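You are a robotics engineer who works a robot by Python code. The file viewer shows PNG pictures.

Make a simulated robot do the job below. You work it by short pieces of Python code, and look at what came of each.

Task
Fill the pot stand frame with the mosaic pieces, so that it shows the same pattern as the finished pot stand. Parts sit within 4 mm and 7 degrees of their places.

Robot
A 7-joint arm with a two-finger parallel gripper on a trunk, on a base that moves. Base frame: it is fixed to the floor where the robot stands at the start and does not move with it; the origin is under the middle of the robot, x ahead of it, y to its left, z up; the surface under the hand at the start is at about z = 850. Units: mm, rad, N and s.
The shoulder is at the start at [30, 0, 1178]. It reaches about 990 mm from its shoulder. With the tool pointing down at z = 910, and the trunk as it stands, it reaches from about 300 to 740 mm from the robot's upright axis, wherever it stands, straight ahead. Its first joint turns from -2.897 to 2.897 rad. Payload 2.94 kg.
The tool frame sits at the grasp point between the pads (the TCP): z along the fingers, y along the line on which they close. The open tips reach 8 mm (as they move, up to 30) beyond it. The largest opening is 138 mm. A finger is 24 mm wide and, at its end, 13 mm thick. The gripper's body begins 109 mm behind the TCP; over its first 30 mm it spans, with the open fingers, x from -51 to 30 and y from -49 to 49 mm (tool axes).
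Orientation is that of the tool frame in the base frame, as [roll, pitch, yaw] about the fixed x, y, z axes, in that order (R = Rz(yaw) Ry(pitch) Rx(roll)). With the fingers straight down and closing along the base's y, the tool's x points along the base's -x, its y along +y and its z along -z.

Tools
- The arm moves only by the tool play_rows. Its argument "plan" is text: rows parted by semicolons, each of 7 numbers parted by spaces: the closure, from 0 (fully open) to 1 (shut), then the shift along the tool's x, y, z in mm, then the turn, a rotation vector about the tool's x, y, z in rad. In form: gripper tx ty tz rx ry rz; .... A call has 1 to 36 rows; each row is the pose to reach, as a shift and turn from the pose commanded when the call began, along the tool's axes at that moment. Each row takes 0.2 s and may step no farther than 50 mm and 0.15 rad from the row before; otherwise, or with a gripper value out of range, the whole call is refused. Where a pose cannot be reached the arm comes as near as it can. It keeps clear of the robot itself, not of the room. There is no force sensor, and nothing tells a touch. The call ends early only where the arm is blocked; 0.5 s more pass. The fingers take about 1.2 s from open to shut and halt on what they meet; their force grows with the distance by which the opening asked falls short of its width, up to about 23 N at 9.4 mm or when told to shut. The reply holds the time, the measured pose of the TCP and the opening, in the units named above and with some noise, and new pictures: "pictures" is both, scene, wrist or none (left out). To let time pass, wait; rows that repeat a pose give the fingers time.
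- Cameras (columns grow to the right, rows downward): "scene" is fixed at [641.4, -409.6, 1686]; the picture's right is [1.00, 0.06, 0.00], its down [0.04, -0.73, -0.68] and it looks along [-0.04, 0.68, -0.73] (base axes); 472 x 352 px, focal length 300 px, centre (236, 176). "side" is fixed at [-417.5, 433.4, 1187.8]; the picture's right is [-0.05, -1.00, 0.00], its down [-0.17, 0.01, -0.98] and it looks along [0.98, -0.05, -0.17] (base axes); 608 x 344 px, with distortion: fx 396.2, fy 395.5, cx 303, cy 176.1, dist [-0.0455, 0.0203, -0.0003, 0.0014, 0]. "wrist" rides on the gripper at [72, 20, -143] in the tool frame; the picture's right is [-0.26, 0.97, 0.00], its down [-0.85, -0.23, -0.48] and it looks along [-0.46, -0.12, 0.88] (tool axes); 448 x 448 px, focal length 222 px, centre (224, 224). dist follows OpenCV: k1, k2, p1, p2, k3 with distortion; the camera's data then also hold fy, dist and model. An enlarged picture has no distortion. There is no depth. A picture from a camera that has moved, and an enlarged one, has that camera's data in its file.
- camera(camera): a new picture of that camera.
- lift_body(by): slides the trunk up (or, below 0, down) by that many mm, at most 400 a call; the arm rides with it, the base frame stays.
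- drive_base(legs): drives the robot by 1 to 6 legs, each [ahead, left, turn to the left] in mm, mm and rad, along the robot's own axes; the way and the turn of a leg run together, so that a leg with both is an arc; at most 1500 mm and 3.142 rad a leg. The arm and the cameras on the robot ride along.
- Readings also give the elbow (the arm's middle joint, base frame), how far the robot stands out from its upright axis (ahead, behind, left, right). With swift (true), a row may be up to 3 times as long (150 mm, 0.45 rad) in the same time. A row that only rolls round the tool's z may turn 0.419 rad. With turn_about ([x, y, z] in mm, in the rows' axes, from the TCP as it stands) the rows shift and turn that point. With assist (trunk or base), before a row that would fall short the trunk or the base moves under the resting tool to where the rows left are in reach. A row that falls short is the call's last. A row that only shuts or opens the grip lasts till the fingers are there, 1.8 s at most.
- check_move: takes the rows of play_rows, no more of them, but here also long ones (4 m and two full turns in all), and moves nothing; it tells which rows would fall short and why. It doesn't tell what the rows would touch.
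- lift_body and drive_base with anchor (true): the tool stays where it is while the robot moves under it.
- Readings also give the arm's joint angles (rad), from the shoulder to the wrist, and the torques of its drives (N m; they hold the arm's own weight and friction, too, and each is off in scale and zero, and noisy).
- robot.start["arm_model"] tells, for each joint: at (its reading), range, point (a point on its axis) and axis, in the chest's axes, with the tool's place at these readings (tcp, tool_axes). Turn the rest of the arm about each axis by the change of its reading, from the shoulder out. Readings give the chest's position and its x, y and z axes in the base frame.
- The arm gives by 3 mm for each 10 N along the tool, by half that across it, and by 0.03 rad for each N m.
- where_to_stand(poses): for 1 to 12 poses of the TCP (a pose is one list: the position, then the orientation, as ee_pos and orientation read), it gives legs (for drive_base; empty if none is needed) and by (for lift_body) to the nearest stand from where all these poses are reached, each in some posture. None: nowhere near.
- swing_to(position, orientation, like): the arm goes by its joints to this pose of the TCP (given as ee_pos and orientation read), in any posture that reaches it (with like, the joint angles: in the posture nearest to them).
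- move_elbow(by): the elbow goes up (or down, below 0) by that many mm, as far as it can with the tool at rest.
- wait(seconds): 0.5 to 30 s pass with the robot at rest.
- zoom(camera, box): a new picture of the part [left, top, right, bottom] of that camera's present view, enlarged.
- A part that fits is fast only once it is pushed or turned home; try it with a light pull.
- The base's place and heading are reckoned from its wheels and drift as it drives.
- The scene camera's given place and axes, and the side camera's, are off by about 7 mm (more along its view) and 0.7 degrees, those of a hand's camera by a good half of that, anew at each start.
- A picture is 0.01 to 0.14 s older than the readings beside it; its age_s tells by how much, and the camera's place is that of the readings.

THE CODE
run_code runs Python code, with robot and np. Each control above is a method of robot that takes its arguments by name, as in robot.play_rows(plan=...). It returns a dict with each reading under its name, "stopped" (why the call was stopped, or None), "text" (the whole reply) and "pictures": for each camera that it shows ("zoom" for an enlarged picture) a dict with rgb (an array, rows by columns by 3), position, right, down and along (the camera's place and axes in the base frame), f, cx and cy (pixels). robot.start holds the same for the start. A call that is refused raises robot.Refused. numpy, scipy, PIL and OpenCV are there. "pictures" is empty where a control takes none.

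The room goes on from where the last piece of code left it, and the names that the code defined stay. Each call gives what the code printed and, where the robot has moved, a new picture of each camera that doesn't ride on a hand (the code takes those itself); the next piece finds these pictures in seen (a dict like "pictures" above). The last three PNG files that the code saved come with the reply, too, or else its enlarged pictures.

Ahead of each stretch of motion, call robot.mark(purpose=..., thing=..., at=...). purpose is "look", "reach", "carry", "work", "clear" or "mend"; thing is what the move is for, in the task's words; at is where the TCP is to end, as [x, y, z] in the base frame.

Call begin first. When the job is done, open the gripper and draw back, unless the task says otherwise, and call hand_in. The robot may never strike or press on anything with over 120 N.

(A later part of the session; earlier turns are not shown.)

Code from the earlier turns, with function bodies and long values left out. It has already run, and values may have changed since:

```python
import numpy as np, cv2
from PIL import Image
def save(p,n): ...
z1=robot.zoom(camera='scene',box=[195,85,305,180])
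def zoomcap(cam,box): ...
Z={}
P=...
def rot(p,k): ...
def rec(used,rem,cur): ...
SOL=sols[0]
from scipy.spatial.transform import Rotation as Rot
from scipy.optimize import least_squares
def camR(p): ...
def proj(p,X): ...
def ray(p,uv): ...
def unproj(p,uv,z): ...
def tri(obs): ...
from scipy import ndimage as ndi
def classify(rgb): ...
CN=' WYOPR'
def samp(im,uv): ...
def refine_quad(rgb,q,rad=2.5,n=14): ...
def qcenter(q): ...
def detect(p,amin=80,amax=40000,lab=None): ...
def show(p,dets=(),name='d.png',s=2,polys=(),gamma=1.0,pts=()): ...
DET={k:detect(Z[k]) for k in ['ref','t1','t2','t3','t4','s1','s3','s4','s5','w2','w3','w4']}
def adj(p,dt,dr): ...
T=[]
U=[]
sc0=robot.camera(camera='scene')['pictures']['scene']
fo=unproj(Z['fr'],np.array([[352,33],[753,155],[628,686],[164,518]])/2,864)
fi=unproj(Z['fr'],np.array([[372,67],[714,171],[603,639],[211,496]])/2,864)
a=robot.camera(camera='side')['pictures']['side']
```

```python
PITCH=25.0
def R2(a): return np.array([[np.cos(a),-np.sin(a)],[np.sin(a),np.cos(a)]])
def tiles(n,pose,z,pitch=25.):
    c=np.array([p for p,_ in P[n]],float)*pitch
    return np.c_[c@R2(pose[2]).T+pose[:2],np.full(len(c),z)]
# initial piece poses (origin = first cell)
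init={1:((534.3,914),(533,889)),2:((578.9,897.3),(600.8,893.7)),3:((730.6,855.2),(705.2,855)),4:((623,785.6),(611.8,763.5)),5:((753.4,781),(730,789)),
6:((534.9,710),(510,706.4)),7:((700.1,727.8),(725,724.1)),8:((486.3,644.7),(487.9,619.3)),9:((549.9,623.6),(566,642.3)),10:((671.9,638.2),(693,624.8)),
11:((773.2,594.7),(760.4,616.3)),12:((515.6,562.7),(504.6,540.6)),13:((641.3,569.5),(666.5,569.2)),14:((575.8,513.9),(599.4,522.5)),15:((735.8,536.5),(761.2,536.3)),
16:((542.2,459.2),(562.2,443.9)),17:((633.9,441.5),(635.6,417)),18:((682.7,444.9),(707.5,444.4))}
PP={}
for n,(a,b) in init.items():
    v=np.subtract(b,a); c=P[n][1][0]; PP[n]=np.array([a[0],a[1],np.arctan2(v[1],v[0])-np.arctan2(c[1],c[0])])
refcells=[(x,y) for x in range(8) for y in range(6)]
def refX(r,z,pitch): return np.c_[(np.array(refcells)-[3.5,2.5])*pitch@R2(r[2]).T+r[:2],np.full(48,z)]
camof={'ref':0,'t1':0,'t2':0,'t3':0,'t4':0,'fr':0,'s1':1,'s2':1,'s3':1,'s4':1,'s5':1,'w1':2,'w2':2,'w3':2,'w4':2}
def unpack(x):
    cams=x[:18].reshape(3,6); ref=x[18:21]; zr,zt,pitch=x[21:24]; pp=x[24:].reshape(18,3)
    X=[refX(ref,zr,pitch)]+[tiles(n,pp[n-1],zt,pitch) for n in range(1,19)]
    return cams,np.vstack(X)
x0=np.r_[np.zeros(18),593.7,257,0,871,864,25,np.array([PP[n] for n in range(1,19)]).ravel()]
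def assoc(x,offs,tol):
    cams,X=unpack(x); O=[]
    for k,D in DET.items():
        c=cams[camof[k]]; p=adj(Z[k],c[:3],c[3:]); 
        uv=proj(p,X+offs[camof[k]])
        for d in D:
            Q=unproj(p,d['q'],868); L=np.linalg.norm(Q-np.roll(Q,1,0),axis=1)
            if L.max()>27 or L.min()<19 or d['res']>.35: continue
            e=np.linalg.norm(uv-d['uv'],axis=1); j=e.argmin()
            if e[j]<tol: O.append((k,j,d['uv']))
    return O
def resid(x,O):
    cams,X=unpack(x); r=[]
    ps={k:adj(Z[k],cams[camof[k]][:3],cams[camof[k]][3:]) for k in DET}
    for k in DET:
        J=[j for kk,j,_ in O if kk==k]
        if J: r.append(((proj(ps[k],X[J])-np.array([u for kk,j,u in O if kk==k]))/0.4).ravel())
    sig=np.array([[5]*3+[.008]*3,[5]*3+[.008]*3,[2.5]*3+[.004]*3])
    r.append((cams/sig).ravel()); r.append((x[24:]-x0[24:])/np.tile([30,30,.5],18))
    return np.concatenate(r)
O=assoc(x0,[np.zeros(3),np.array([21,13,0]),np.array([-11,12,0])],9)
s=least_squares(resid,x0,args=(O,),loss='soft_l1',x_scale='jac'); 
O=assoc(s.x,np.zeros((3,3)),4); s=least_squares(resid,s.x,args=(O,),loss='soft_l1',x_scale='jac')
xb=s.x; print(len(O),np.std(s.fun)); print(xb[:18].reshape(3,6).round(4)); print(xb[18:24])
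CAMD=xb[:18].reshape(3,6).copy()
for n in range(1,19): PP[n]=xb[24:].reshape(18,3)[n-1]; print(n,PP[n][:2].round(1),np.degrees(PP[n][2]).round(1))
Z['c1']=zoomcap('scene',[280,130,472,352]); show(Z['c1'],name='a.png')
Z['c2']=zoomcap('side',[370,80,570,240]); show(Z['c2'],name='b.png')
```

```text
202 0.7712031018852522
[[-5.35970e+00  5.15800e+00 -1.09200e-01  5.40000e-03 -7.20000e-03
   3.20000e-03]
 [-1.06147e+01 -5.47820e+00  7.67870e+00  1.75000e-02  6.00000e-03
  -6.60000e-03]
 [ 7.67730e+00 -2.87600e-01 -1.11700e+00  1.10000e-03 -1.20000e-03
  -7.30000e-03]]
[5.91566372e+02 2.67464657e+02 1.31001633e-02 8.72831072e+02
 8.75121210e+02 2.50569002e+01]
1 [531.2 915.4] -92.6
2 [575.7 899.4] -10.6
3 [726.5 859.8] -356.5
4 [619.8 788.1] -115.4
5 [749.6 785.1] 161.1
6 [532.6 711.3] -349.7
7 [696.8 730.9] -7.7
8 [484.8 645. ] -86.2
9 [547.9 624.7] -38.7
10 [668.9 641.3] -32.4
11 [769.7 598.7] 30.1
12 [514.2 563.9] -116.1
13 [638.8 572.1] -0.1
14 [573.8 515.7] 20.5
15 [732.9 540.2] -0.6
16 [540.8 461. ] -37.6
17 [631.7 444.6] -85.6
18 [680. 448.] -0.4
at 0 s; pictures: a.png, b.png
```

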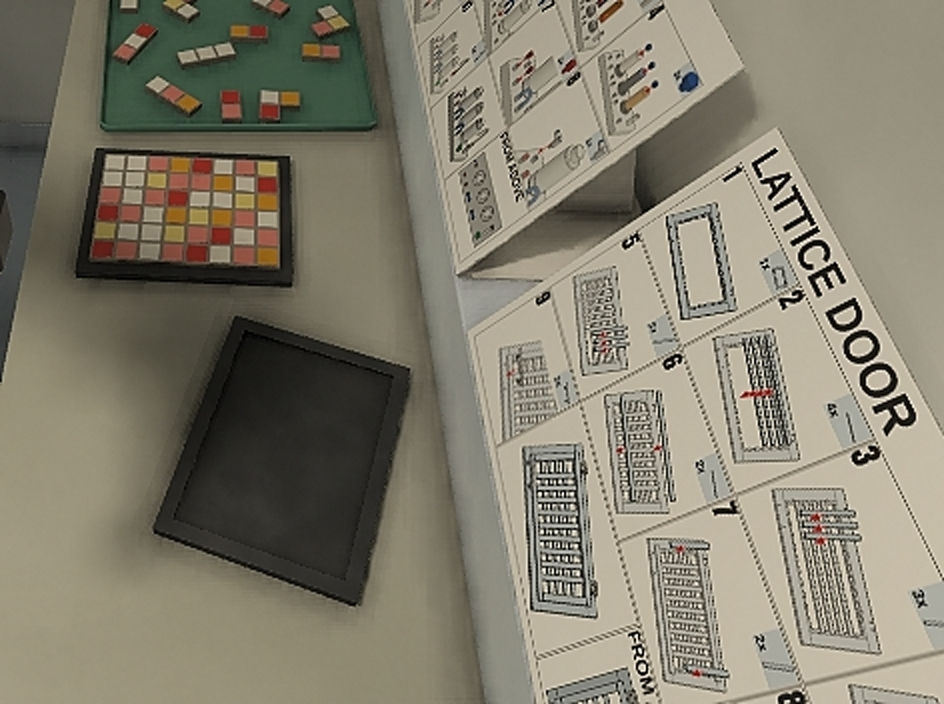

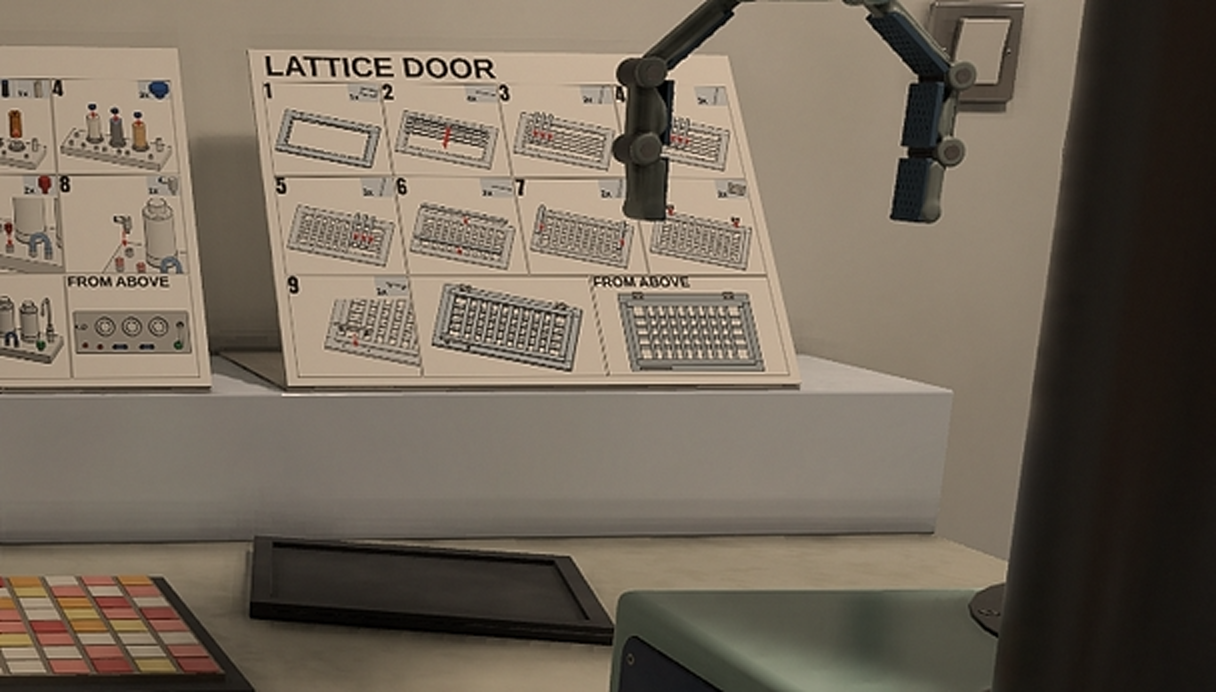

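```python
from collections import Counter
print(Counter(k for k,_,_ in O))
A=lambda k,i: adj(Z[k],CAMD[i][:3],CAMD[i][3:])
for a,b in [((469,331),(287,387)),((778,128),(248,50)),((457,273),(211,386)),((744,70),(177,48))]:
    print(tri([(A('c1',0),np.array(a)/2),(A('c2',1),np.array(b)/2)]).round())
# tray tile heights from hand-matched tiles
def near(k,uv): 
    return min(DET[k],key=lambda d:np.linalg.norm(d['uv']-np.array(uv)/2))['uv']
for ks,us,kc,uc in [('s4',(870,435),'t3',(170,128)),('s4',(702,538),'t1',(123,505)),('s4',(970,247),'t3',(563,141)),('s5',(515,524),'t4',(175,320)),('s5',(1005,312),'t3',(386,537)),('s5',(890,412),'t3',(166,470)),('s4',(645,245),'t1',(693,430)),('s4',(385,184),'t1',(838,316))]:
    X=tri([(A(ks,1),near(ks,us)),(A(kc,0),near(kc,uc))]); print(X.round(1),(proj(A(ks,1),X)-near(ks,us)).round(1))
print(robot.where_to_stand(poses=[[735,-112,885,np.pi,0,np.pi],[790,55,885,np.pi,0,np.pi],[700,730,885,np.pi,0,np.pi]])['text'])
print(robot.where_to_stand(poses=[[735,-112,885,np.pi,0,np.pi],[790,55,885,np.pi,0,np.pi],[720,860,885,np.pi,0,np.pi]])['text'])
for d in [270,280,290,300,310]:
    print(d,robot.check_move(plan=f"0.6 {-d} 94 250 0 0 0")['text'])
```

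```text
Counter({'ref': 46, 't1': 29, 't2': 24, 't3': 24, 't4': 24, 'w2': 20, 'w4': 13, 'w3': 11, 's1': 10, 's4': 1})
[848.  56. 977.]
[ 993.   54. 1240.]
[845. 116. 980.]
[ 990.  113. 1241.]
[547.9 634.5 874.6] [[8.3 9.7]]
[484.4 655.2 874.4] [[ 9.  10.5]]
[690.8 636.8 875.6] [[7.7 9.1]]
[492.  527.5 872.8] [[6.2 6.6]]
[634.2 426.7 872.2] [[4.4 4.4]]
[561.  452.6 872.4] [[4.5 4.5]]
[694.5 716.4 876.7] [[ 9.1 11.2]]
[750.6 795.9 878.1] [[10.3 13.1]]
legs: None
by: None
legs: None
by: None
270 every row is in reach
280 every row is in reach
290 would fall short: row 1 (row 1: the arm is stretched; short by 12.0 mm and 0.0 rad; no clear posture reaches the last pose from here; it does with the base 100.0 mm ahead and 0.0 to the left; it does with the tool turned by [0.0, -0.262, 0.0] rad about the base axes; with assist the robot looks for a place from which the rows are in reach)
300 would fall short: row 1 (row 1: the arm is stretched; short by 26.0 mm and 0.0 rad; no clear posture reaches the last pose from here; it does with the base 100.0 mm ahead and 0.0 to the left; it does with the tool turned by [0.0, -0.262, 0.0] rad about the base axes; with assist the robot looks for a place from which the rows are in reach)
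310 would fall short: row 1 (row 1: the arm is stretched; short by 39.0 mm and 0.0 rad; no clear posture reaches the last pose from here; it does with the base 100.0 mm ahead and 0.0 to the left; it does with the tool turned by [0.367, -0.367, 0.0] rad about the base axes; with assist the robot looks for a place from which the rows are in reach)
at 0 s; pictures: scene, side
```

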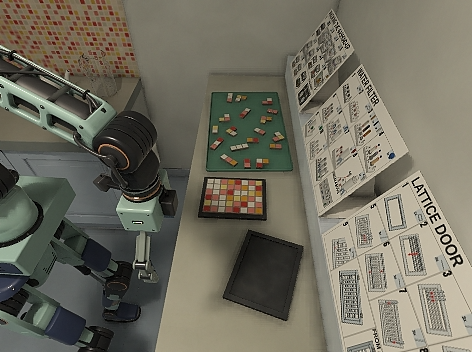

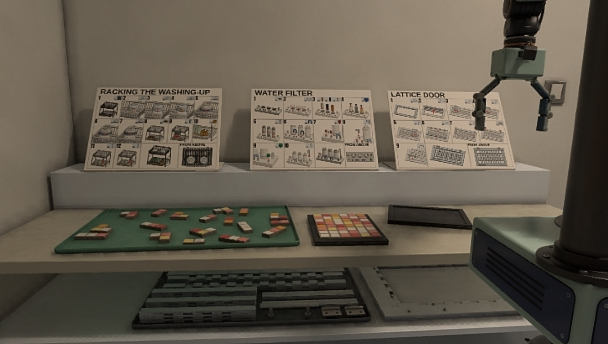

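```python
cams,X=unpack(xb)
def jidx(kc,uc):
    p=A(kc,0); return np.linalg.norm(proj(p,X)-near(kc,uc),axis=1).argmin()
O2=[o for o in O if o[0] not in('s4','s5')]
for ks,us,kc,uc in [('s4',(870,435),'t3',(170,128)),('s4',(702,538),'t1',(123,505)),('s4',(970,247),'t3',(563,141)),('s5',(515,524),'t4',(175,320)),('s5',(1005,312),'t3',(386,537)),('s5',(890,412),'t3',(166,470)),('s4',(645,245),'t1',(693,430)),('s4',(385,184),'t1',(838,316))]:
    O2.append((ks,jidx(kc,uc),near(ks,us)))
s=least_squares(resid,xb,args=(O2,),x_scale='jac'); 
O3=assoc(s.x,np.zeros((3,3)),3); s=least_squares(resid,s.x,args=(O3,),loss='soft_l1',x_scale='jac')
xb=s.x; print(Counter(k for k,_,_ in O3),np.std(s.fun)); print(xb[:18].reshape(3,6).round(4)); print(xb[18:24])
CAMD=xb[:18].reshape(3,6).copy()
for n in range(1,19): PP[n]=xb[24:].reshape(18,3)[n-1]; print(n,PP[n][:2].round(1),np.degrees(PP[n][2]).round(1),end='; ')
zr=xb[21]
fi=unproj(A('fr',0),np.array([[372,67],[714,171],[603,639],[211,496]])/2,zr-6); print(fi.round(1))
print(unproj(A('w1',2),np.array([[143,244],[115,672],[743,675]])/2,zr-6).round(1))
s0=adj(sc0,CAMD[0][:3],CAMD[0][3:])
print('table front',unproj(s0,[[209,75],[156,350],[186,190]],zr-16).round())
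print('counter top',unproj(s0,[[0,138],[90,143],[140,78]],900).round(), 'plinth',unproj(s0,[[80,229],[110,231]],0).round(),'wall foot',unproj(s0,[[175,177]],0).round())
```

```text
Counter({'ref': 46, 't1': 29, 't2': 24, 't3': 24, 't4': 24, 's1': 22, 'w2': 20, 'w4': 13, 'w3': 11, 's4': 10, 's5': 6, 's3': 4}) 0.6766579462127936
[[-7.6069e+00  3.7066e+00 -8.5060e-01  6.6000e-03 -7.1000e-03  5.2000e-03]
 [-1.2178e+00 -1.8899e+00  3.8460e+00 -9.0000e-03  1.0300e-02 -5.7000e-03]
 [ 4.8612e+00 -1.6994e+00 -5.6770e-01  1.0000e-03 -1.3000e-03 -5.3000e-03]]
[5.87899621e+02 2.66058379e+02 1.51335811e-02 8.73797704e+02
 8.69953639e+02 2.50318700e+01]
1 [525.3 924. ] -92.0; 2 [570.2 908.1] -10.5; 3 [722.1 868.9] -356.4; 4 [614.8 795.8] -115.5; 5 [745.8 793.2] 163.5; 6 [527.  718.6] -350.0; 7 [692.5 738.6] -6.8; 8 [479.2 651.4] -86.1; 9 [542.9 631.2] -38.7; 10 [664.7 647.9] -32.4; 11 [766.1 605.3] 30.1; 12 [509.  569.6] -116.1; 13 [634.6 578.3] 0.6; 14 [569.3 521.4] 20.5; 15 [729.4 546.3] -0.6; 16 [536.2 465.8] -37.4; 17 [627.5 449.7] -85.5; 18 [676.3 453.2] -0.4; [[ 654.3  115.7  867.8]
 [ 799.5   74.8  867.8]
 [ 744.8 -118.7  867.8]
 [ 599.4  -76.6  867.8]]
[[ 599.   -77.2  867.8]
 [ 744.7 -118.3  867.8]
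 [ 800.    75.4  867.8]]
table front [[ 389. 1134.  858.]
 [ 432. -224.  858.]
 [ 413.  292.  858.]]
counter top [[-376.  478.  900.]
 [  -2.  474.  900.]
 [  50.  996.  900.]] plinth [[-451.  631.    0.]
 [-249.  629.    0.]] wall foot [[  76. 1140.    0.]]
at 0 s; pictures: none, as the robot has not moved
```

```python
for pos in [[735,-112,890],[665,648,890],[692,730,890],[766,605,890],[525,880,890],[575,900,890],[735,797,890],[710,868,890]]:
    r=robot.where_to_stand(poses=[pos+[np.pi,0,np.pi+.5]]); print(pos,r['text'].replace('\n',' '))
a=zoomcap('scene',[0,60,200,210]); show(a,name='a.png',gamma=.7)
a=zoomcap('scene',[0,170,200,352]); show(a,name='b.png',gamma=.6)
a=zoomcap('wrist',[100,0,330,130]); show(a,name='c.png',gamma=.6)
```

```text
[735, -112, 890] legs: [[150.0, -300.0, 0.0]] by: 0.0
[665, 648, 890] legs: None by: None
[692, 730, 890] legs: None by: None
[766, 605, 890] legs: None by: None
[525, 880, 890] legs: None by: None
[575, 900, 890] legs: None by: None
[735, 797, 890] legs: None by: None
[710, 868, 890] legs: None by: None
at 0 s; pictures: scene, side, a.png, b.png, c.png
```

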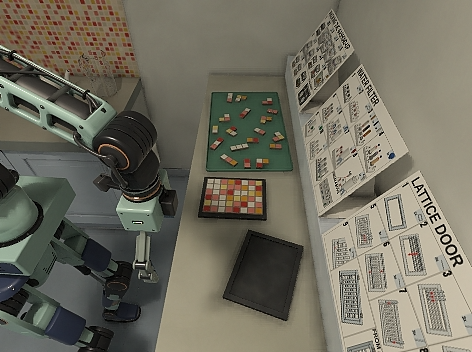

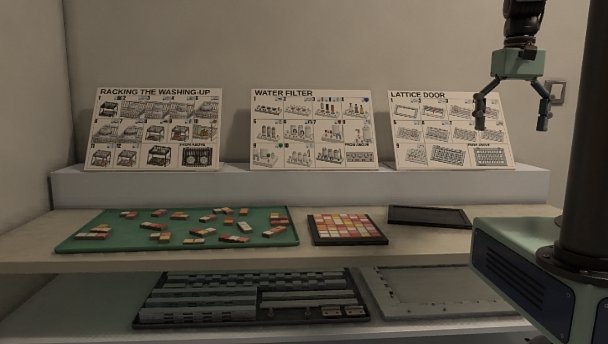

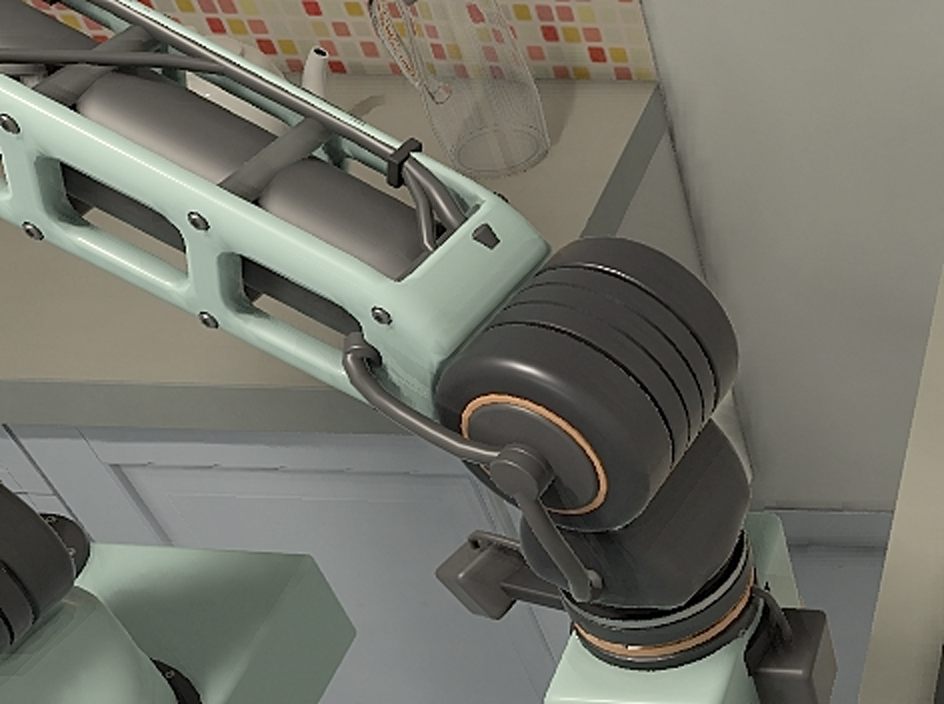

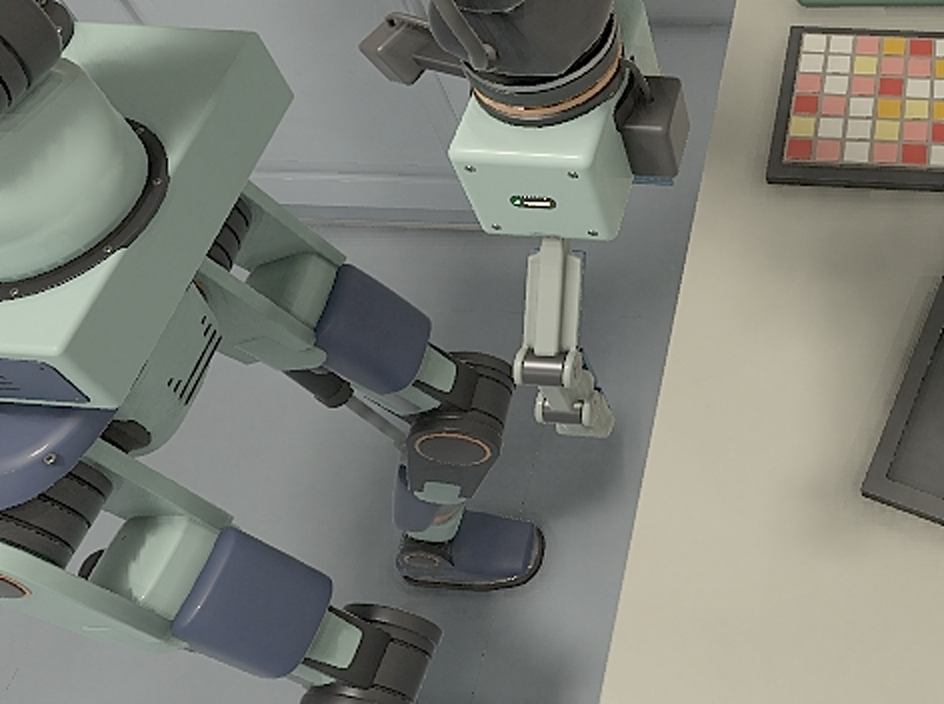

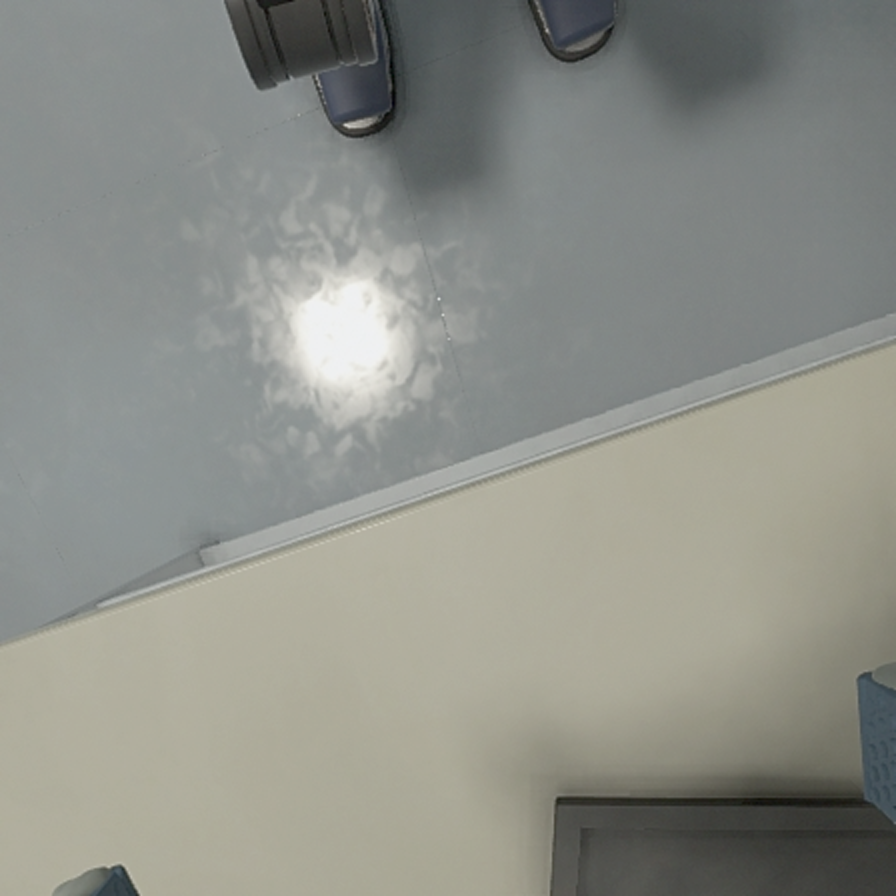

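```python
a=zoomcap('scene',[0,60,200,210]); a0=adj(a,CAMD[0][:3],CAMD[0][3:])
wall=unproj(a0,np.array([[790,547],[880,549]])/2,0); print('skirting foot',wall.round())
for z in [800,820,840,860]:
    print(z,unproj(a0,np.array([[659,82],[583,236],[0,379],[335,386]])/2,z)[:,:2].round().tolist())
b=zoomcap('scene',[0,170,200,352]); b0=adj(b,CAMD[0][:3],CAMD[0][3:])
print('plinth',unproj(b0,np.array([[290,221],[478,229]])/2,0).round())
print('foot tip',unproj(b0,np.array([[546,550]])/2,10).round())
print('table',unproj(b0,np.array([[735,0],[600,703]])/2,858).round())
c=zoomcap('wrist',[100,0,330,130]); c0=adj(c,CAMD[2][:3],CAMD[2][3:])
print('table wrist',unproj(c0,np.array([[0,645],[896,337]])/2,858).round())
for z in [300,450,600,700]: print(z,unproj(c0,np.array([[203,548],[896,313]])/2,z).round().tolist())
d=zoomcap('side',[200,230,608,344]); show(d,name='a.png',gamma=.6)
d0=adj(d,CAMD[1][:3],CAMD[1][3:]); print({k:v for k,v in d.items() if k!='rgb'})
e=zoomcap('scene',[70,110,150,170]); show(e,name='b.png',gamma=.8)
```

```text
skirting foot [[  24. 1141.    0.]
 [ 172. 1147.    0.]]
800 [[-24.0, 1181.0], [-11.0, 848.0], [-493.0, 571.0], [-168.0, 585.0]]
820 [[-9.0, 1145.0], [3.0, 819.0], [-467.0, 549.0], [-150.0, 563.0]]
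840 [[6.0, 1109.0], [18.0, 791.0], [-442.0, 527.0], [-132.0, 540.0]]
860 [[21.0, 1073.0], [32.0, 763.0], [-416.0, 505.0], [-114.0, 518.0]]
plinth [[-490.  643.    0.]
 [-165.  649.    0.]]
foot tip [[102. 136.  10.]]
table [[ 410.  394.  858.]
 [ 431. -227.  858.]]
table wrist [[ 432. -328.  858.]
 [ 417.   98.  858.]]
300 [[446.0, -398.0, 300.0], [427.0, 328.0, 300.0]]
450 [[438.0, -349.0, 450.0], [422.0, 266.0, 450.0]]
600 [[430.0, -300.0, 600.0], [417.0, 205.0, 600.0]]
700 [[425.0, -267.0, 700.0], [414.0, 163.0, 700.0]]
{'position': array([-417.5,  433.4, 1187.8]), 'right': array([-0.0464, -0.9989,  0.    ]), 'down': array([-0.1727,  0.008 , -0.9849]), 'along': array([ 0.9839, -0.0457, -0.1729]), 'f': 579.7, 'cx': 152.5, 'cy': 79.4, 'age_s': 0.052}
at 0 s; pictures: a.png, b.png
```

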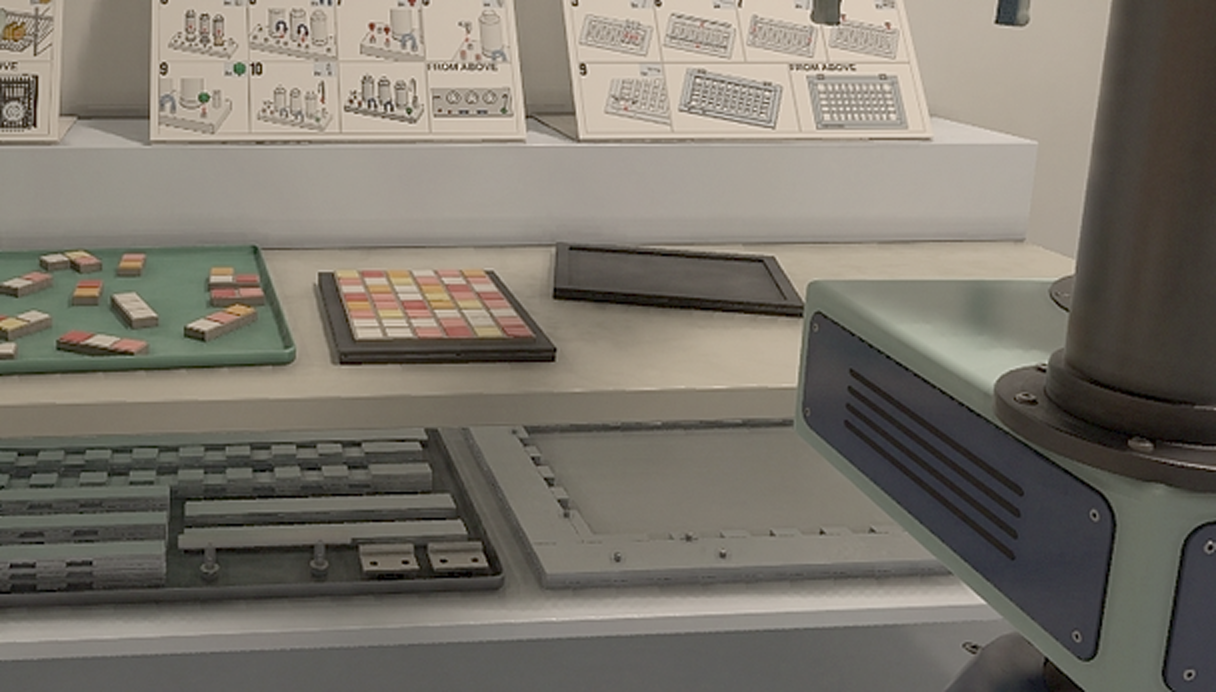

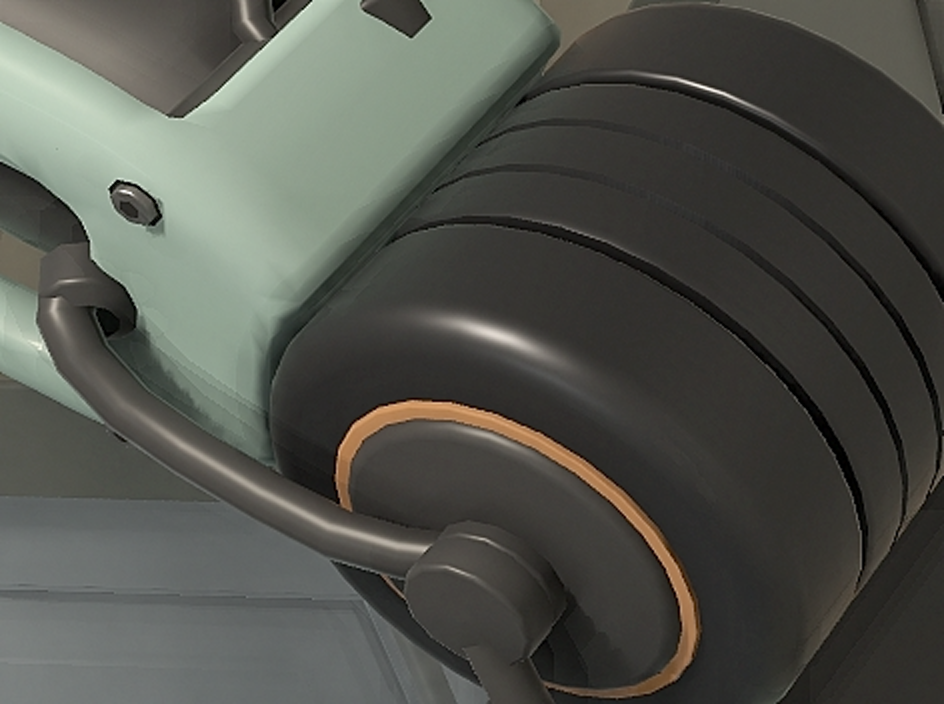

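```python
import itertools, functools
STAND=np.array([118.,285.])
FR=np.r_[fi[:,:2].mean(0),np.arctan2(*((fi[0]-fi[3]+fi[1]-fi[2])[:2][::-1]))]; print(FR,np.degrees(FR[2]))
trc=unproj(adj(z1['pictures']['zoom'],CAMD[0][:3],CAMD[0][3:]),[[98,30],[337,30],[392,311],[79,313]],872)[:,:2]; print(trc.round())
def target(n,FR):
    k,cs=SOL[n]; return np.r_[FR[:2]+R2(FR[2])@((np.array(cs[0])-[3.5,2.5])*25),FR[2]+k*np.pi/2]
def rect(c,a,hx,hy): return np.array([[-hx,-hy],[hx,-hy],[hx,hy],[-hx,hy]])@R2(a).T+c
def sep(A_,B_):
    best=-1e9
    for Q in (A_,B_):
        for i in range(2):
            e=Q[i+1]-Q[i]; e=e/np.linalg.norm(e); a=A_@e;b=B_@e
            best=max(best,a.min()-b.max(),b.min()-a.max())
    return best
def body(n,pose): return [rect(c[:2],pose[2],12,12) for c in tiles(n,pose,0)]
def grasps(n):
    cs=np.array([p for p,_ in P[n]]); out=[]
    for ax in (0,1):
        lat=1-ax; vals=sorted(set(cs[:,lat]))
        cand=[]
        for v in vals:
            row=cs[cs[:,lat]==v][:,ax]
            for o in (0,-3.5,3.5): cand.append((v*25+o,row.mean()*25,len(row)*25-1,abs(o)))
        if len(set(cs[:,ax]))==1:
            for v in vals[:-1]: cand.append((v*25+12.5,0,24,0))
        for l,m,w,o in cand:
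            c=np.zeros(2); c[lat]=l; c[ax]=m
            g=dict(c=c,ax=ax,w=w,ecc=np.linalg.norm(c-cs.mean(0)*25),o=o)
            if min(sep(f,b) for f in fingers(g,np.zeros(3),0.1,inner=0.5) for b in body(n,np.zeros(3)) if True)<0.4: continue
            if w==24 and len(set(cs[:,ax]))>1 and min(sep(f,b) for f in fingers(g,np.zeros(3),3,inner=4) for b in body(n,np.zeros(3)))<3: continue
            out.append(g)
    return out
def fingers(g,pose,op,inner=0.):
    a=pose[2]+g['ax']*np.pi/2; c=pose[:2]+R2(pose[2])@g['c']; e=np.array([np.cos(a),np.sin(a)])
    lo=g['w']/2+inner; hi=g['w']/2+13+op
    return [rect(c+s*e*(lo+hi)/2,a,(hi-lo)/2,12) for s in (-1,1)]
def rimclear(F):
    m=1e9
    for i in range(4):
        e=trc[(i+1)%4]-trc[i]; nn=np.array([e[1],-e[0]])/np.linalg.norm(e)
        if nn@(trc.mean(0)-trc[i])<0: nn=-nn
        m=min(m,min(((f-trc[i])@nn).min() for f in F))
    return m
GR={n:grasps(n) for n in P}
TG={n:target(n,FR) for n in P}
for n in P:
    for g in GR[n]:
        F=fingers(g,PP[n],4.5); g['rim']=rimclear(F)
        g['pickblk']={m for m in P if m!=n and min(sep(f,b) for f in F for b in body(m,PP[m]))<2.5}
        F=fingers(g,TG[n],3,inner=-1.5)
        g['plblk']={m for m in P if m!=n and min(sep(f,b) for f in F for b in body(m,TG[m]))<2.5}
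        g['rp']=np.linalg.norm(PP[n][:2]+R2(PP[n][2])@g['c']-STAND); g['rt']=np.linalg.norm(TG[n][:2]+R2(TG[n][2])@g['c']-STAND)
        k,cs=SOL[n]; g['cell']=np.array(cs[0])+R2(k*np.pi/2)@g['c']/25; g['pax']='xy'[(g['ax']+k)%2]
    print(n,len(GR[n]),'min reach',round(min(g['rp'] for g in GR[n])))
```

```text
[699.47242615  -1.16904582   1.29404045] 74.14305606650191
[[436. 927.]
 [760. 952.]
 [801. 414.]
 [480. 388.]]
1 14 min reach 712
2 8 min reach 744
3 8 min reach 819
4 14 min reach 662
5 10 min reach 792
6 8 min reach 573
7 8 min reach 712
8 10 min reach 496
9 8 min reach 547
10 10 min reach 655
11 8 min reach 694
12 14 min reach 437
13 10 min reach 591
14 14 min reach 506
15 10 min reach 662
16 14 min reach 454
17 10 min reach 529
18 8 min reach 575
at 0 s; pictures: none, as the robot has not moved
```

```python
import heapq
cellof={c:n for n,(k,cs) in SOL.items() for c in cs}
def sides(n,S):
    r={}
    for d in [(1,0),(-1,0),(0,1),(0,-1)]:
        r[d]=any(((c[0]+d[0],c[1]+d[1]) not in cellof) or (cellof[(c[0]+d[0],c[1]+d[1])] in S) for c in SOL[n][1])
    return r
def okg(n,g):
    if g['rim']<3 or g['rt']>716: return False
    if n==3: return g['w']==24 and g['pax']=='x'
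    if n==5: return g['w']==49
    if n==2: return g['rp']<757
    return g['rp']<727
def best(n,S):
    b=None
    for g in GR[n]:
        if not okg(n,g) or not g['pickblk']<=S: continue
        drop=bool(g['plblk']&S)
        if drop and n in (3,5): continue
        c=10*drop+g['ecc']*(0.12 if drop else 0.04)+(0.3 if g['w']==74 else 0)+max(0,g['rp']-712)*.03
        if b is None or c<b[0]: b=(c,g,drop)
    if b is None: return None
    s=sides(n,S); tx=s[(1,0)]and s[(-1,0)]; ty=s[(0,1)]and s[(0,-1)]
    ax=s[(1,0)]or s[(-1,0)]; ay=s[(0,1)]or s[(0,-1)]
    c=b[0]+2*(tx+ty)+3*(tx and ty)+2.0*((not ax)+(not ay))
    return c,b[1],b[2],tx,ty
beam={frozenset():(0,[])}
for step in range(18):
    nb={}
    for S,(c,path) in beam.items():
        for n in P:
            if n in S or (step==0 and n not in (15,4,6)): continue
            r=best(n,S)
            if r is None: continue
            S2=S|{n}; c2=c+r[0]
            if S2 not in nb or c2<nb[S2][0]: nb[S2]=(c2,path+[(n,)+r])
    beam=dict(sorted(nb.items(),key=lambda kv:kv[1][0])[:6000])
c,path=list(beam.values())[0]; print(c)
for n,cc,g,drop,tx,ty in path:
    print(n,'cell',g['cell'].round(2),g['pax'],g['w'],'ecc',round(g['ecc']),'drop' if drop else '','tx' if tx else '','ty' if ty else '',round(g['rp']),round(g['rt']),'turn',round((np.degrees(TG[n][2]-PP[n][2])+180)%360-180))
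```

```text
Traceback (most recent call last):
  File "code14", line 38, in <module>
    c,path=list(beam.values())[0]; print(c)
           ~~~~~~~~~~~~~~~~~~~^^^
IndexError: list index out of range
at 0 s; pictures: none, as the robot has not moved
```

```python
for n in P:
    print(n)
    for g in GR[n]:
        if g['o']==0 or g['w']==24 and n in(2,3,6,7,9,11,18): print('   ',g['cell'].round(2),g['pax'],g['w'],'ecc',round(g['ecc']),'rim',round(g['rim']),'pick',g['pickblk'] or '','place',g['plblk'] or '',round(g['rp']),round(g['rt']),okg(n,g))
```

```text
1
    [-0.  4.] y 74 ecc 0 rim -21 pick  place {9, 10, 14} 736 634 False
    [0. 5.] x 24 ecc 25 rim -6 pick  place {14} 758 610 False
    [-0.  4.] x 24 ecc 0 rim 19 pick {2} place {14} 736 634 False
    [-0.  3.] x 24 ecc 25 rim 44 pick {2} place {9, 10, 14} 715 657 True
    [-0.   4.5] x 24 ecc 12 rim 7 pick {2} place {14} 747 622 False
    [-0.   3.5] x 24 ecc 12 rim 32 pick {2} place {14} 726 646 True
2
    [4.   3.14] x 24 ecc 22 rim 37 pick {1} place {8, 17, 18, 5} 744 630 True
    [3.5 2. ] x 49 ecc 9 rim 10 pick {1} place {3, 8, 10, 11, 12, 16, 17} 775 660 False
    [4.  2.5] y 49 ecc 9 rim -3 pick  place {3, 5, 8, 11, 12, 16, 17, 18} 759 646 False
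    [2.86 2.  ] y 24 ecc 22 rim 5 pick  place {17, 10, 11} 783 663 False
3
    [4.  0.5] y 49 ecc 9 rim 15 pick  place {16, 2, 11, 12} 831 695 False
    [ 5.14 -0.  ] y 24 ecc 22 rim 15 pick  place {12, 15} 859 704 False
    [4.   1.14] x 24 ecc 22 rim 50 pick  place {16, 2, 11, 12} 819 680 True
    [ 4.5 -0. ] x 49 ecc 9 rim 25 pick  place {11, 12, 15} 848 706 False
4
    [1. 0.] x 74 ecc 0 rim 113 pick  place {9, 11} 689 723 False
    [2. 0.] y 24 ecc 25 rim 119 pick  place {9, 11} 713 717 False
    [1. 0.] y 24 ecc 0 rim 124 pick  place {9, 11} 689 723 False
    [0. 0.] y 24 ecc 25 rim 111 pick  place {9} 665 729 False
    [1.5 0. ] y 24 ecc 12 rim 130 pick  place {9, 11} 701 720 False
    [0.5 0. ] y 24 ecc 12 rim 117 pick  place {9} 677 726 False
5
    [3.5 4. ] x 49 ecc 0 rim -5 pick  place {2, 7, 8, 17, 18} 801 611 False
    [3. 4.] y 24 ecc 12 rim 5 pick  place {17, 2, 18, 7} 808 614 False
    [4. 4.] y 24 ecc 12 rim 28 pick  place {2, 7, 8, 17, 18} 794 609 False
    [3.5 4. ] y 24 ecc 0 rim 17 pick  place {17, 2, 18, 7} 801 611 False
6
    [6.5 5. ] x 49 ecc 9 rim 18 pick  place {18, 13} 586 577 True
    [6.   3.86] x 24 ecc 22 rim 41 pick  place {8, 18, 13} 613 606 True
    [7.14 5.  ] y 24 ecc 22 rim 31 pick  place {13} 573 576 True
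    [6.  4.5] y 49 ecc 9 rim 57 pick  place {8, 18, 13} 604 590 True
7
    [2.   3.86] x 24 ecc 22 rim 58 pick  place {17, 5, 14} 712 623 True
    [2.5 5. ] x 49 ecc 9 rim 28 pick  place {18, 5, 14} 741 592 False
    [2.  4.5] y 49 ecc 9 rim 66 pick  place {17, 5, 14} 723 607 True
    [3.14 5.  ] y 24 ecc 22 rim 38 pick  place {18, 5} 752 589 False
8
    [5.5 3. ] x 49 ecc 0 rim 8 pick  place {2, 5, 6, 13, 16, 18} 506 629 True
    [6. 3.] y 24 ecc 12 rim -9 pick  place {16, 18, 13, 6} 515 627 False
    [5. 3.] y 24 ecc 12 rim -9 pick  place {2, 5, 6, 16, 18} 498 630 False
    [5.5 3. ] y 24 ecc 0 rim -9 pick  place {16, 18, 6} 506 629 False
9
    [0.5 1. ] x 49 ecc 9 rim 53 pick  place {10, 11, 4} 551 702 True
    [0.   2.14] x 24 ecc 22 rim 72 pick  place {1, 10, 14} 576 678 True
    [0.  1.5] y 49 ecc 9 rim 53 pick  place {1, 10, 4, 14} 560 693 True
    [1.14 1.  ] y 24 ecc 22 rim 74 pick  place {10, 11, 4} 555 697 True
10
    [1.5 2. ] x 49 ecc 0 rim 68 pick  place {1, 2, 9, 11, 14, 17} 661 671 True
    [2. 2.] y 24 ecc 12 rim 91 pick  place {2, 9, 11, 14, 17} 656 668 True
    [1. 2.] y 24 ecc 12 rim 71 pick  place {1, 9, 11, 14, 17} 667 674 True
    [1.5 2. ] y 24 ecc 0 rim 81 pick  place {9, 11, 14, 17} 661 671 True
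11
    [3.  0.5] y 49 ecc 9 rim -11 pick  place {10, 2, 3, 4} 710 700 False
    [1.86 1.  ] y 24 ecc 22 rim 1 pick  place {9, 10, 4} 722 693 False
    [ 3.   -0.14] x 24 ecc 22 rim 23 pick {15} place {3, 4} 694 715 True
    [2.5 1. ] x 49 ecc 9 rim -3 pick  place {2, 3, 4, 9, 10} 722 690 False
12
    [6. 1.] x 74 ecc 0 rim -7 pick  place {16, 2, 3, 15} 462 677 False
    [5. 1.] y 24 ecc 25 rim 12 pick  place {16, 2, 3, 15} 484 680 True
    [6. 1.] y 24 ecc 0 rim -1 pick  place {16, 3, 15} 462 677 False
    [7. 1.] y 24 ecc 25 rim -13 pick  place {16, 15} 440 676 False
    [5.5 1. ] y 24 ecc 12 rim 6 pick  place {16, 3, 15} 473 678 True
    [6.5 1. ] y 24 ecc 12 rim -7 pick  place {16, 15} 451 676 False
13
    [7.  3.5] y 49 ecc 0 rim 99 pick  place {8, 16, 6} 605 613 True
    [7. 3.] x 24 ecc 12 rim 140 pick {14} place {8, 16, 6} 594 626 True
    [7. 4.] x 24 ecc 12 rim 115 pick  place {8, 6} 616 601 True
    [7.  3.5] x 24 ecc 0 rim 127 pick  place {8, 6} 605 613 True
14
    [1. 4.] y 74 ecc 0 rim 68 pick  place {1, 7, 9, 10, 17} 534 626 True
    [1. 3.] x 24 ecc 25 rim 80 pick  place {1, 7, 9, 10, 17} 509 650 True
    [1. 4.] x 24 ecc 0 rim 101 pick  place {1, 17, 7} 534 626 True
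    [1. 5.] x 24 ecc 25 rim 108 pick  place {1, 7} 559 602 True
    [1.  3.5] x 24 ecc 12 rim 92 pick  place {1, 17, 7} 522 638 True
    [1.  4.5] x 24 ecc 12 rim 104 pick  place {1, 7} 547 614 True
15
    [6.5 0. ] x 49 ecc 0 rim 6 pick  place {3, 12} 676 701 True
    [7. 0.] y 24 ecc 12 rim 47 pick {11} place {12} 665 701 True
    [6. 0.] y 24 ecc 12 rim 22 pick {11} place {3, 12} 688 702 True
    [6.5 0. ] y 24 ecc 0 rim 35 pick {11} place {12} 676 701 True
16
    [6. 2.] x 74 ecc 0 rim 11 pick  place {2, 3, 8, 12, 13} 468 652 True
    [7. 2.] y 24 ecc 25 rim 34 pick  place {8, 12, 13} 456 651 True
    [6. 2.] y 24 ecc 0 rim 26 pick  place {8, 12, 13} 468 652 True
    [5. 2.] y 24 ecc 25 rim 10 pick  place {8, 2, 3, 12} 482 655 True
    [6.5 2. ] y 24 ecc 12 rim 35 pick  place {8, 12, 13} 462 651 True
    [5.5 2. ] y 24 ecc 12 rim 18 pick  place {8, 12} 475 653 True
17
    [2.5 3. ] x 49 ecc 0 rim -5 pick  place {2, 5, 7, 10, 14} 533 641 False
    [3. 3.] y 24 ecc 12 rim 38 pick  place {2, 10, 5, 7} 536 638 True
    [2. 3.] y 24 ecc 12 rim 13 pick  place {2, 5, 7, 10, 14} 530 644 True
    [2.5 3. ] y 24 ecc 0 rim 25 pick  place {2, 10, 5, 7} 533 641 True
18
    [3.86 5.  ] y 24 ecc 22 rim 6 pick  place {5, 7} 575 585 True
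    [5.  4.5] y 49 ecc 9 rim 32 pick  place {8, 2, 5, 6} 595 593 True
    [4.5 5. ] x 49 ecc 9 rim -6 pick  place {5, 6, 7} 580 582 False
    [5.   3.86] x 24 ecc 22 rim 16 pick  place {8, 2, 5, 6} 610 609 True
at 0 s; pictures: none, as the robot has not moved
```

```python
zt=xb[22]
def line(k,a,b): 
    X=unproj(A(k,0),np.array([a,b])/2,zt-1)[:,:2]; return np.cross(np.r_[X[0],1],np.r_[X[1],1])
Ls=[line('t1',(100,88),(850,88)),line('t3',(814,0),(928,565)),line('t3',(0,589),(900,586)),line('t1',(83,105),(38,700))]
trc=np.array([(lambda x:x[:2]/x[2])(np.cross(Ls[i-1],Ls[i])) for i in range(4)]); print(trc.round(),np.linalg.norm(trc-np.roll(trc,1,0),axis=1))
for n in P:
    for g in GR[n]:
        g['rim']=rimclear(fingers(g,PP[n],3))
        F=fingers(g,PP[n],3)
        g['pickblk']={m for m in P if m!=n and min(sep(f,b) for f in F for b in body(m,PP[m]))<1.5}
        if n in (1,2) : print(n,g['cell'].round(2),g['pax'],g['w'],round(g['rim']),round(min(sep(f,b) for f in fingers(g,PP[n],0) for b in body(3-n,PP[3-n])),1))
        if n==1: g['pickblk']=set()
def okg(n,g):
    if g['rim']<1.5 or g['rt']>724: return False
    if n==3: return g['w']==24 and g['pax']=='x'
    if n==5: return g['w']==49 or g['rp']<796
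    if n==2: return g['rp']<761
    return g['rp']<728
def search(starts=(15,4,6),first=()):
    beam={frozenset():(0,[])}
    for step in range(18):
        nb={}
        for S,(c,path) in beam.items():
            for n in P:
                if n in S or (step==0 and n not in starts) or (step<len(first) and n!=first[step]): continue
                r=best(n,S)
                if r is None: continue
                S2=S|{n}; c2=c+r[0]
                if S2 not in nb or c2<nb[S2][0]: nb[S2]=(c2,path+[(n,)+r])
        beam=dict(sorted(nb.items(),key=lambda kv:kv[1][0])[:5000])
    c,path=list(beam.values())[0]; print(c)
    for n,cc,g,drop,tx,ty in path:
        print(n,'cell',g['cell'].round(2),g['pax'],g['w'],'ecc',round(g['ecc']),'drop' if drop else '','tx' if tx else '','ty' if ty else '',round(g['rp']),round(g['rt']),'rim',round(g['rim']),'turn',round((np.degrees(TG[n][2]-PP[n][2])+180)%360-180))
    return path
path=search()
```

```text
[[430. 938.]
 [763. 964.]
 [806. 416.]
 [474. 391.]] [548.92390279 333.35208852 549.04788708 332.52686918]
1 [-0.  4.] y 74 -8 16.1
1 [-0.14  4.  ] y 74 -8 19.6
1 [0.14 4.  ] y 74 -7 14.6
1 [0. 5.] x 24 6 8.5
1 [0.   5.14] x 24 3 9.0
1 [-0.    4.86] x 24 10 8.0
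1 [-0.  4.] x 24 31 4.8
1 [-0.    4.14] x 24 28 5.3
1 [-0.    3.86] x 24 35 4.3
1 [-0.  3.] x 24 56 3.1
1 [-0.    3.14] x 24 52 3.1
1 [-0.    2.86] x 24 58 3.1
1 [-0.   4.5] x 24 19 6.7
1 [-0.   3.5] x 24 43 3.1
2 [4.   3.14] x 24 49 2.7
2 [3.5 2. ] x 49 22 6.9
2 [3.5  2.14] x 49 25 6.4
2 [3.5  1.86] x 49 18 7.4
2 [4.  2.5] y 49 10 14.1
2 [4.14 2.5 ] y 49 10 10.7
2 [3.86 2.5 ] y 49 11 17.6
2 [2.86 2.  ] y 24 18 46.0
92.37732166809514
4 cell [1. 0.] y 24 ecc 0    689 723 rim 130 turn 10
15 cell [6.5 0. ] x 49 ecc 0    676 701 rim 12 turn -105
1 cell [-0.   3.5] x 24 ecc 12    726 646 rim 43 turn 76
14 cell [1.14 4.  ] y 74 ecc 4    534 625 rim 76 turn 144
7 cell [2.14 4.5 ] y 49 ecc 6    726 606 rim 67 turn 81
9 cell [0.5  1.14] x 49 ecc 6   ty 554 698 rim 62 turn 113
10 cell [2.14 2.  ] y 24 ecc 16   ty 655 667 rim 99 turn -73
17 cell [3.14 3.  ] y 24 ecc 16   ty 536 637 rim 38 turn -20
3 cell [4.   1.14] x 24 ecc 22    819 680 rim 63 turn -20
5 cell [4.14 4.  ] y 24 ecc 16   ty 792 608 rim 36 turn -89
18 cell [5.14 4.5 ] y 49 ecc 13   ty 596 592 rim 34 turn -16
11 cell [2.5  0.86] x 49 ecc 6 drop tx ty 719 693 rim 5 turn 134
6 cell [6.14 4.5 ] y 49 ecc 6  tx  601 590 rim 58 turn -116
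13 cell [7.   2.86] x 24 ecc 16  tx  591 629 rim 146 turn 163
16 cell [5.86 2.  ] y 24 ecc 4    470 653 rim 22 turn -68
8 cell [5.5 3. ] x 49 ecc 0 drop  ty 506 629 rim 13 turn -20
12 cell [6. 1.] y 24 ecc 0 drop tx ty 462 677 rim 6 turn -170
2 cell [3.86 2.5 ] y 49 ecc 6 drop tx ty 760 647 rim 11 turn -95
at 0 s; pictures: none, as the robot has not moved
```

```python
r=robot.camera(camera='wrist'); print(r.keys(), r['text'])
robot.mark(purpose='reach',thing='mosaic pieces on the tray',at=[580,191,1138])
r=robot.drive_base(legs=[[118,284,0]]); print(r['text'])
for i in range(3):
    w=robot.camera(camera='wrist')['pictures']['wrist']; print({k:v for k,v in w.items() if k!='rgb'})
show(w,name='w.png')
```

```text
dict_keys(['stopped', 'text', 'taken', 'pictures']) taken
t: 3.2
ee_pos: [583.2, 198.4, 1138.5]
orientation: [-3.141, 0.0, 3.138]
gripper_width: 137.8
joint angles: [0.241, 0.211, 0.031, 1.782, -0.007, 1.148, -0.208]
joint torques: [-0.79, -12.86, -0.82, -5.66, 0.29, 0.07, 0.09]
elbow: [255.6, 271.9, 1522.6]
trunk travel left (down, up): [-398.0, 55.0]
robot x, y, heading: [119.3, 294.0, -0.006]
stands out: [513.0, 283.0, 283.0, 283.0]
chest position: [120.3, 292.8, 1178.2]
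chest axes: [[1.0, -0.0041, 0.0001], [0.0041, 1.0, 0.0003], [-0.0001, -0.0003, 1.0]]
{'position': array([ 510.4,  217.8, 1280.8]), 'right': array([ 2.673e-01,  9.636e-01, -5.000e-04]), 'down': array([ 0.8474, -0.2348,  0.4762]), 'along': array([ 0.4588, -0.1278, -0.8793]), 'f': 222.1, 'cx': 224.0, 'cy': 224.0, 'age_s': 0.02}
{'position': array([ 510.4,  217.8, 1280.8]), 'right': array([ 2.673e-01,  9.636e-01, -5.000e-04]), 'down': array([ 0.8474, -0.2348,  0.4762]), 'along': array([ 0.4588, -0.1278, -0.8793]), 'f': 222.1, 'cx': 224.0, 'cy': 224.0, 'age_s': 0.02}
{'position': array([ 510.4,  217.8, 1280.8]), 'right': array([ 2.673e-01,  9.636e-01, -5.000e-04]), 'down': array([ 0.8474, -0.2348,  0.4762]), 'along': array([ 0.4588, -0.1278, -0.8793]), 'f': 222.1, 'cx': 224.0, 'cy': 224.0, 'age_s': 0.02}
at 3 s; pictures: scene, side, w.png
```

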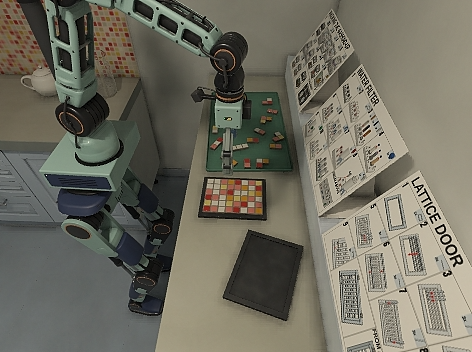

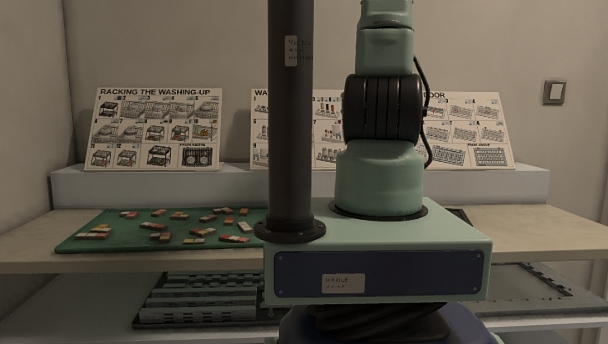

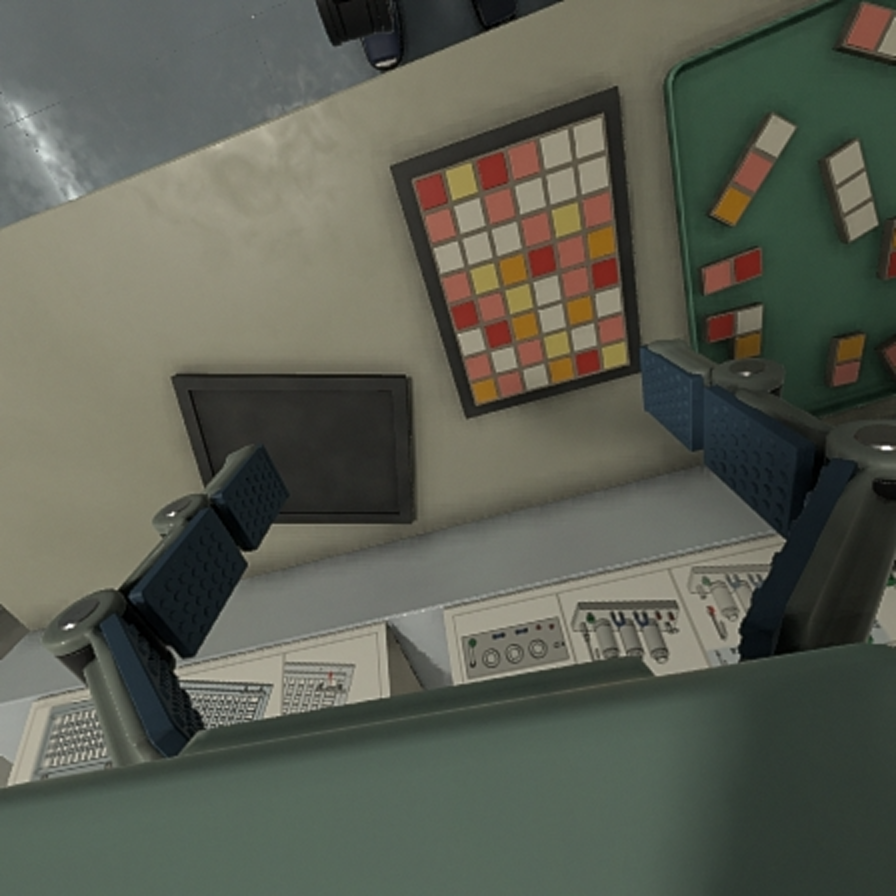

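```python
LAST=r
def eepose(r): return np.array(r['ee_pos'],float),Rot.from_euler('xyz',r['orientation']).as_matrix()
p0,R0=eepose(robot.start); w0=Z['w1']
print(R0.T@(w0['position']-p0),(camR(w0)@R0).round(4))
p1,R1=eepose(r); print(R1.T@(w['position']-p1),(camR(w)@R1).round(4))
V1=[zoomcap('wrist',b) for b in [[190,35,320,165],[205,95,335,225],[80,155,215,290],[330,45,448,163],[330,110,448,228]]]
for i in (0,2): show(V1[i],detect(V1[i]),f'v{i}.png',gamma=1 if i==0 else .6)
v=zoomcap('wrist',[195,75,270,150]); show(v,name='v1.png')
D=detect(V1[0]); L=[]
for d in D:
    Q=unproj(V1[0],d['q'],873); L.append(np.linalg.norm(Q-np.roll(Q,1,0),axis=1))
print(np.median(L), len(D))
print(unproj(V1[0],[d['uv'] for d in D if d['c']=='R'],873).round(1))
```

```text
[  73.51289494   19.73133661 -144.33827848] [[-0.2626  0.9649 -0.0024]
 [-0.8479 -0.232  -0.4766]
 [-0.4605 -0.1231  0.8791]]
[  72.86922751   19.05399222 -142.31131741] [[-0.2638  0.9646 -0.    ]
 [-0.8482 -0.232  -0.4761]
 [-0.4592 -0.1256  0.8794]]
20.63095213480762 31
[[596.8 209.4 873. ]
 [594.8 334.3 873. ]
 [570.6 284.  873. ]
 [496.  258.2 873. ]]
at 3 s; pictures: v0.png, v2.png, v1.png
```

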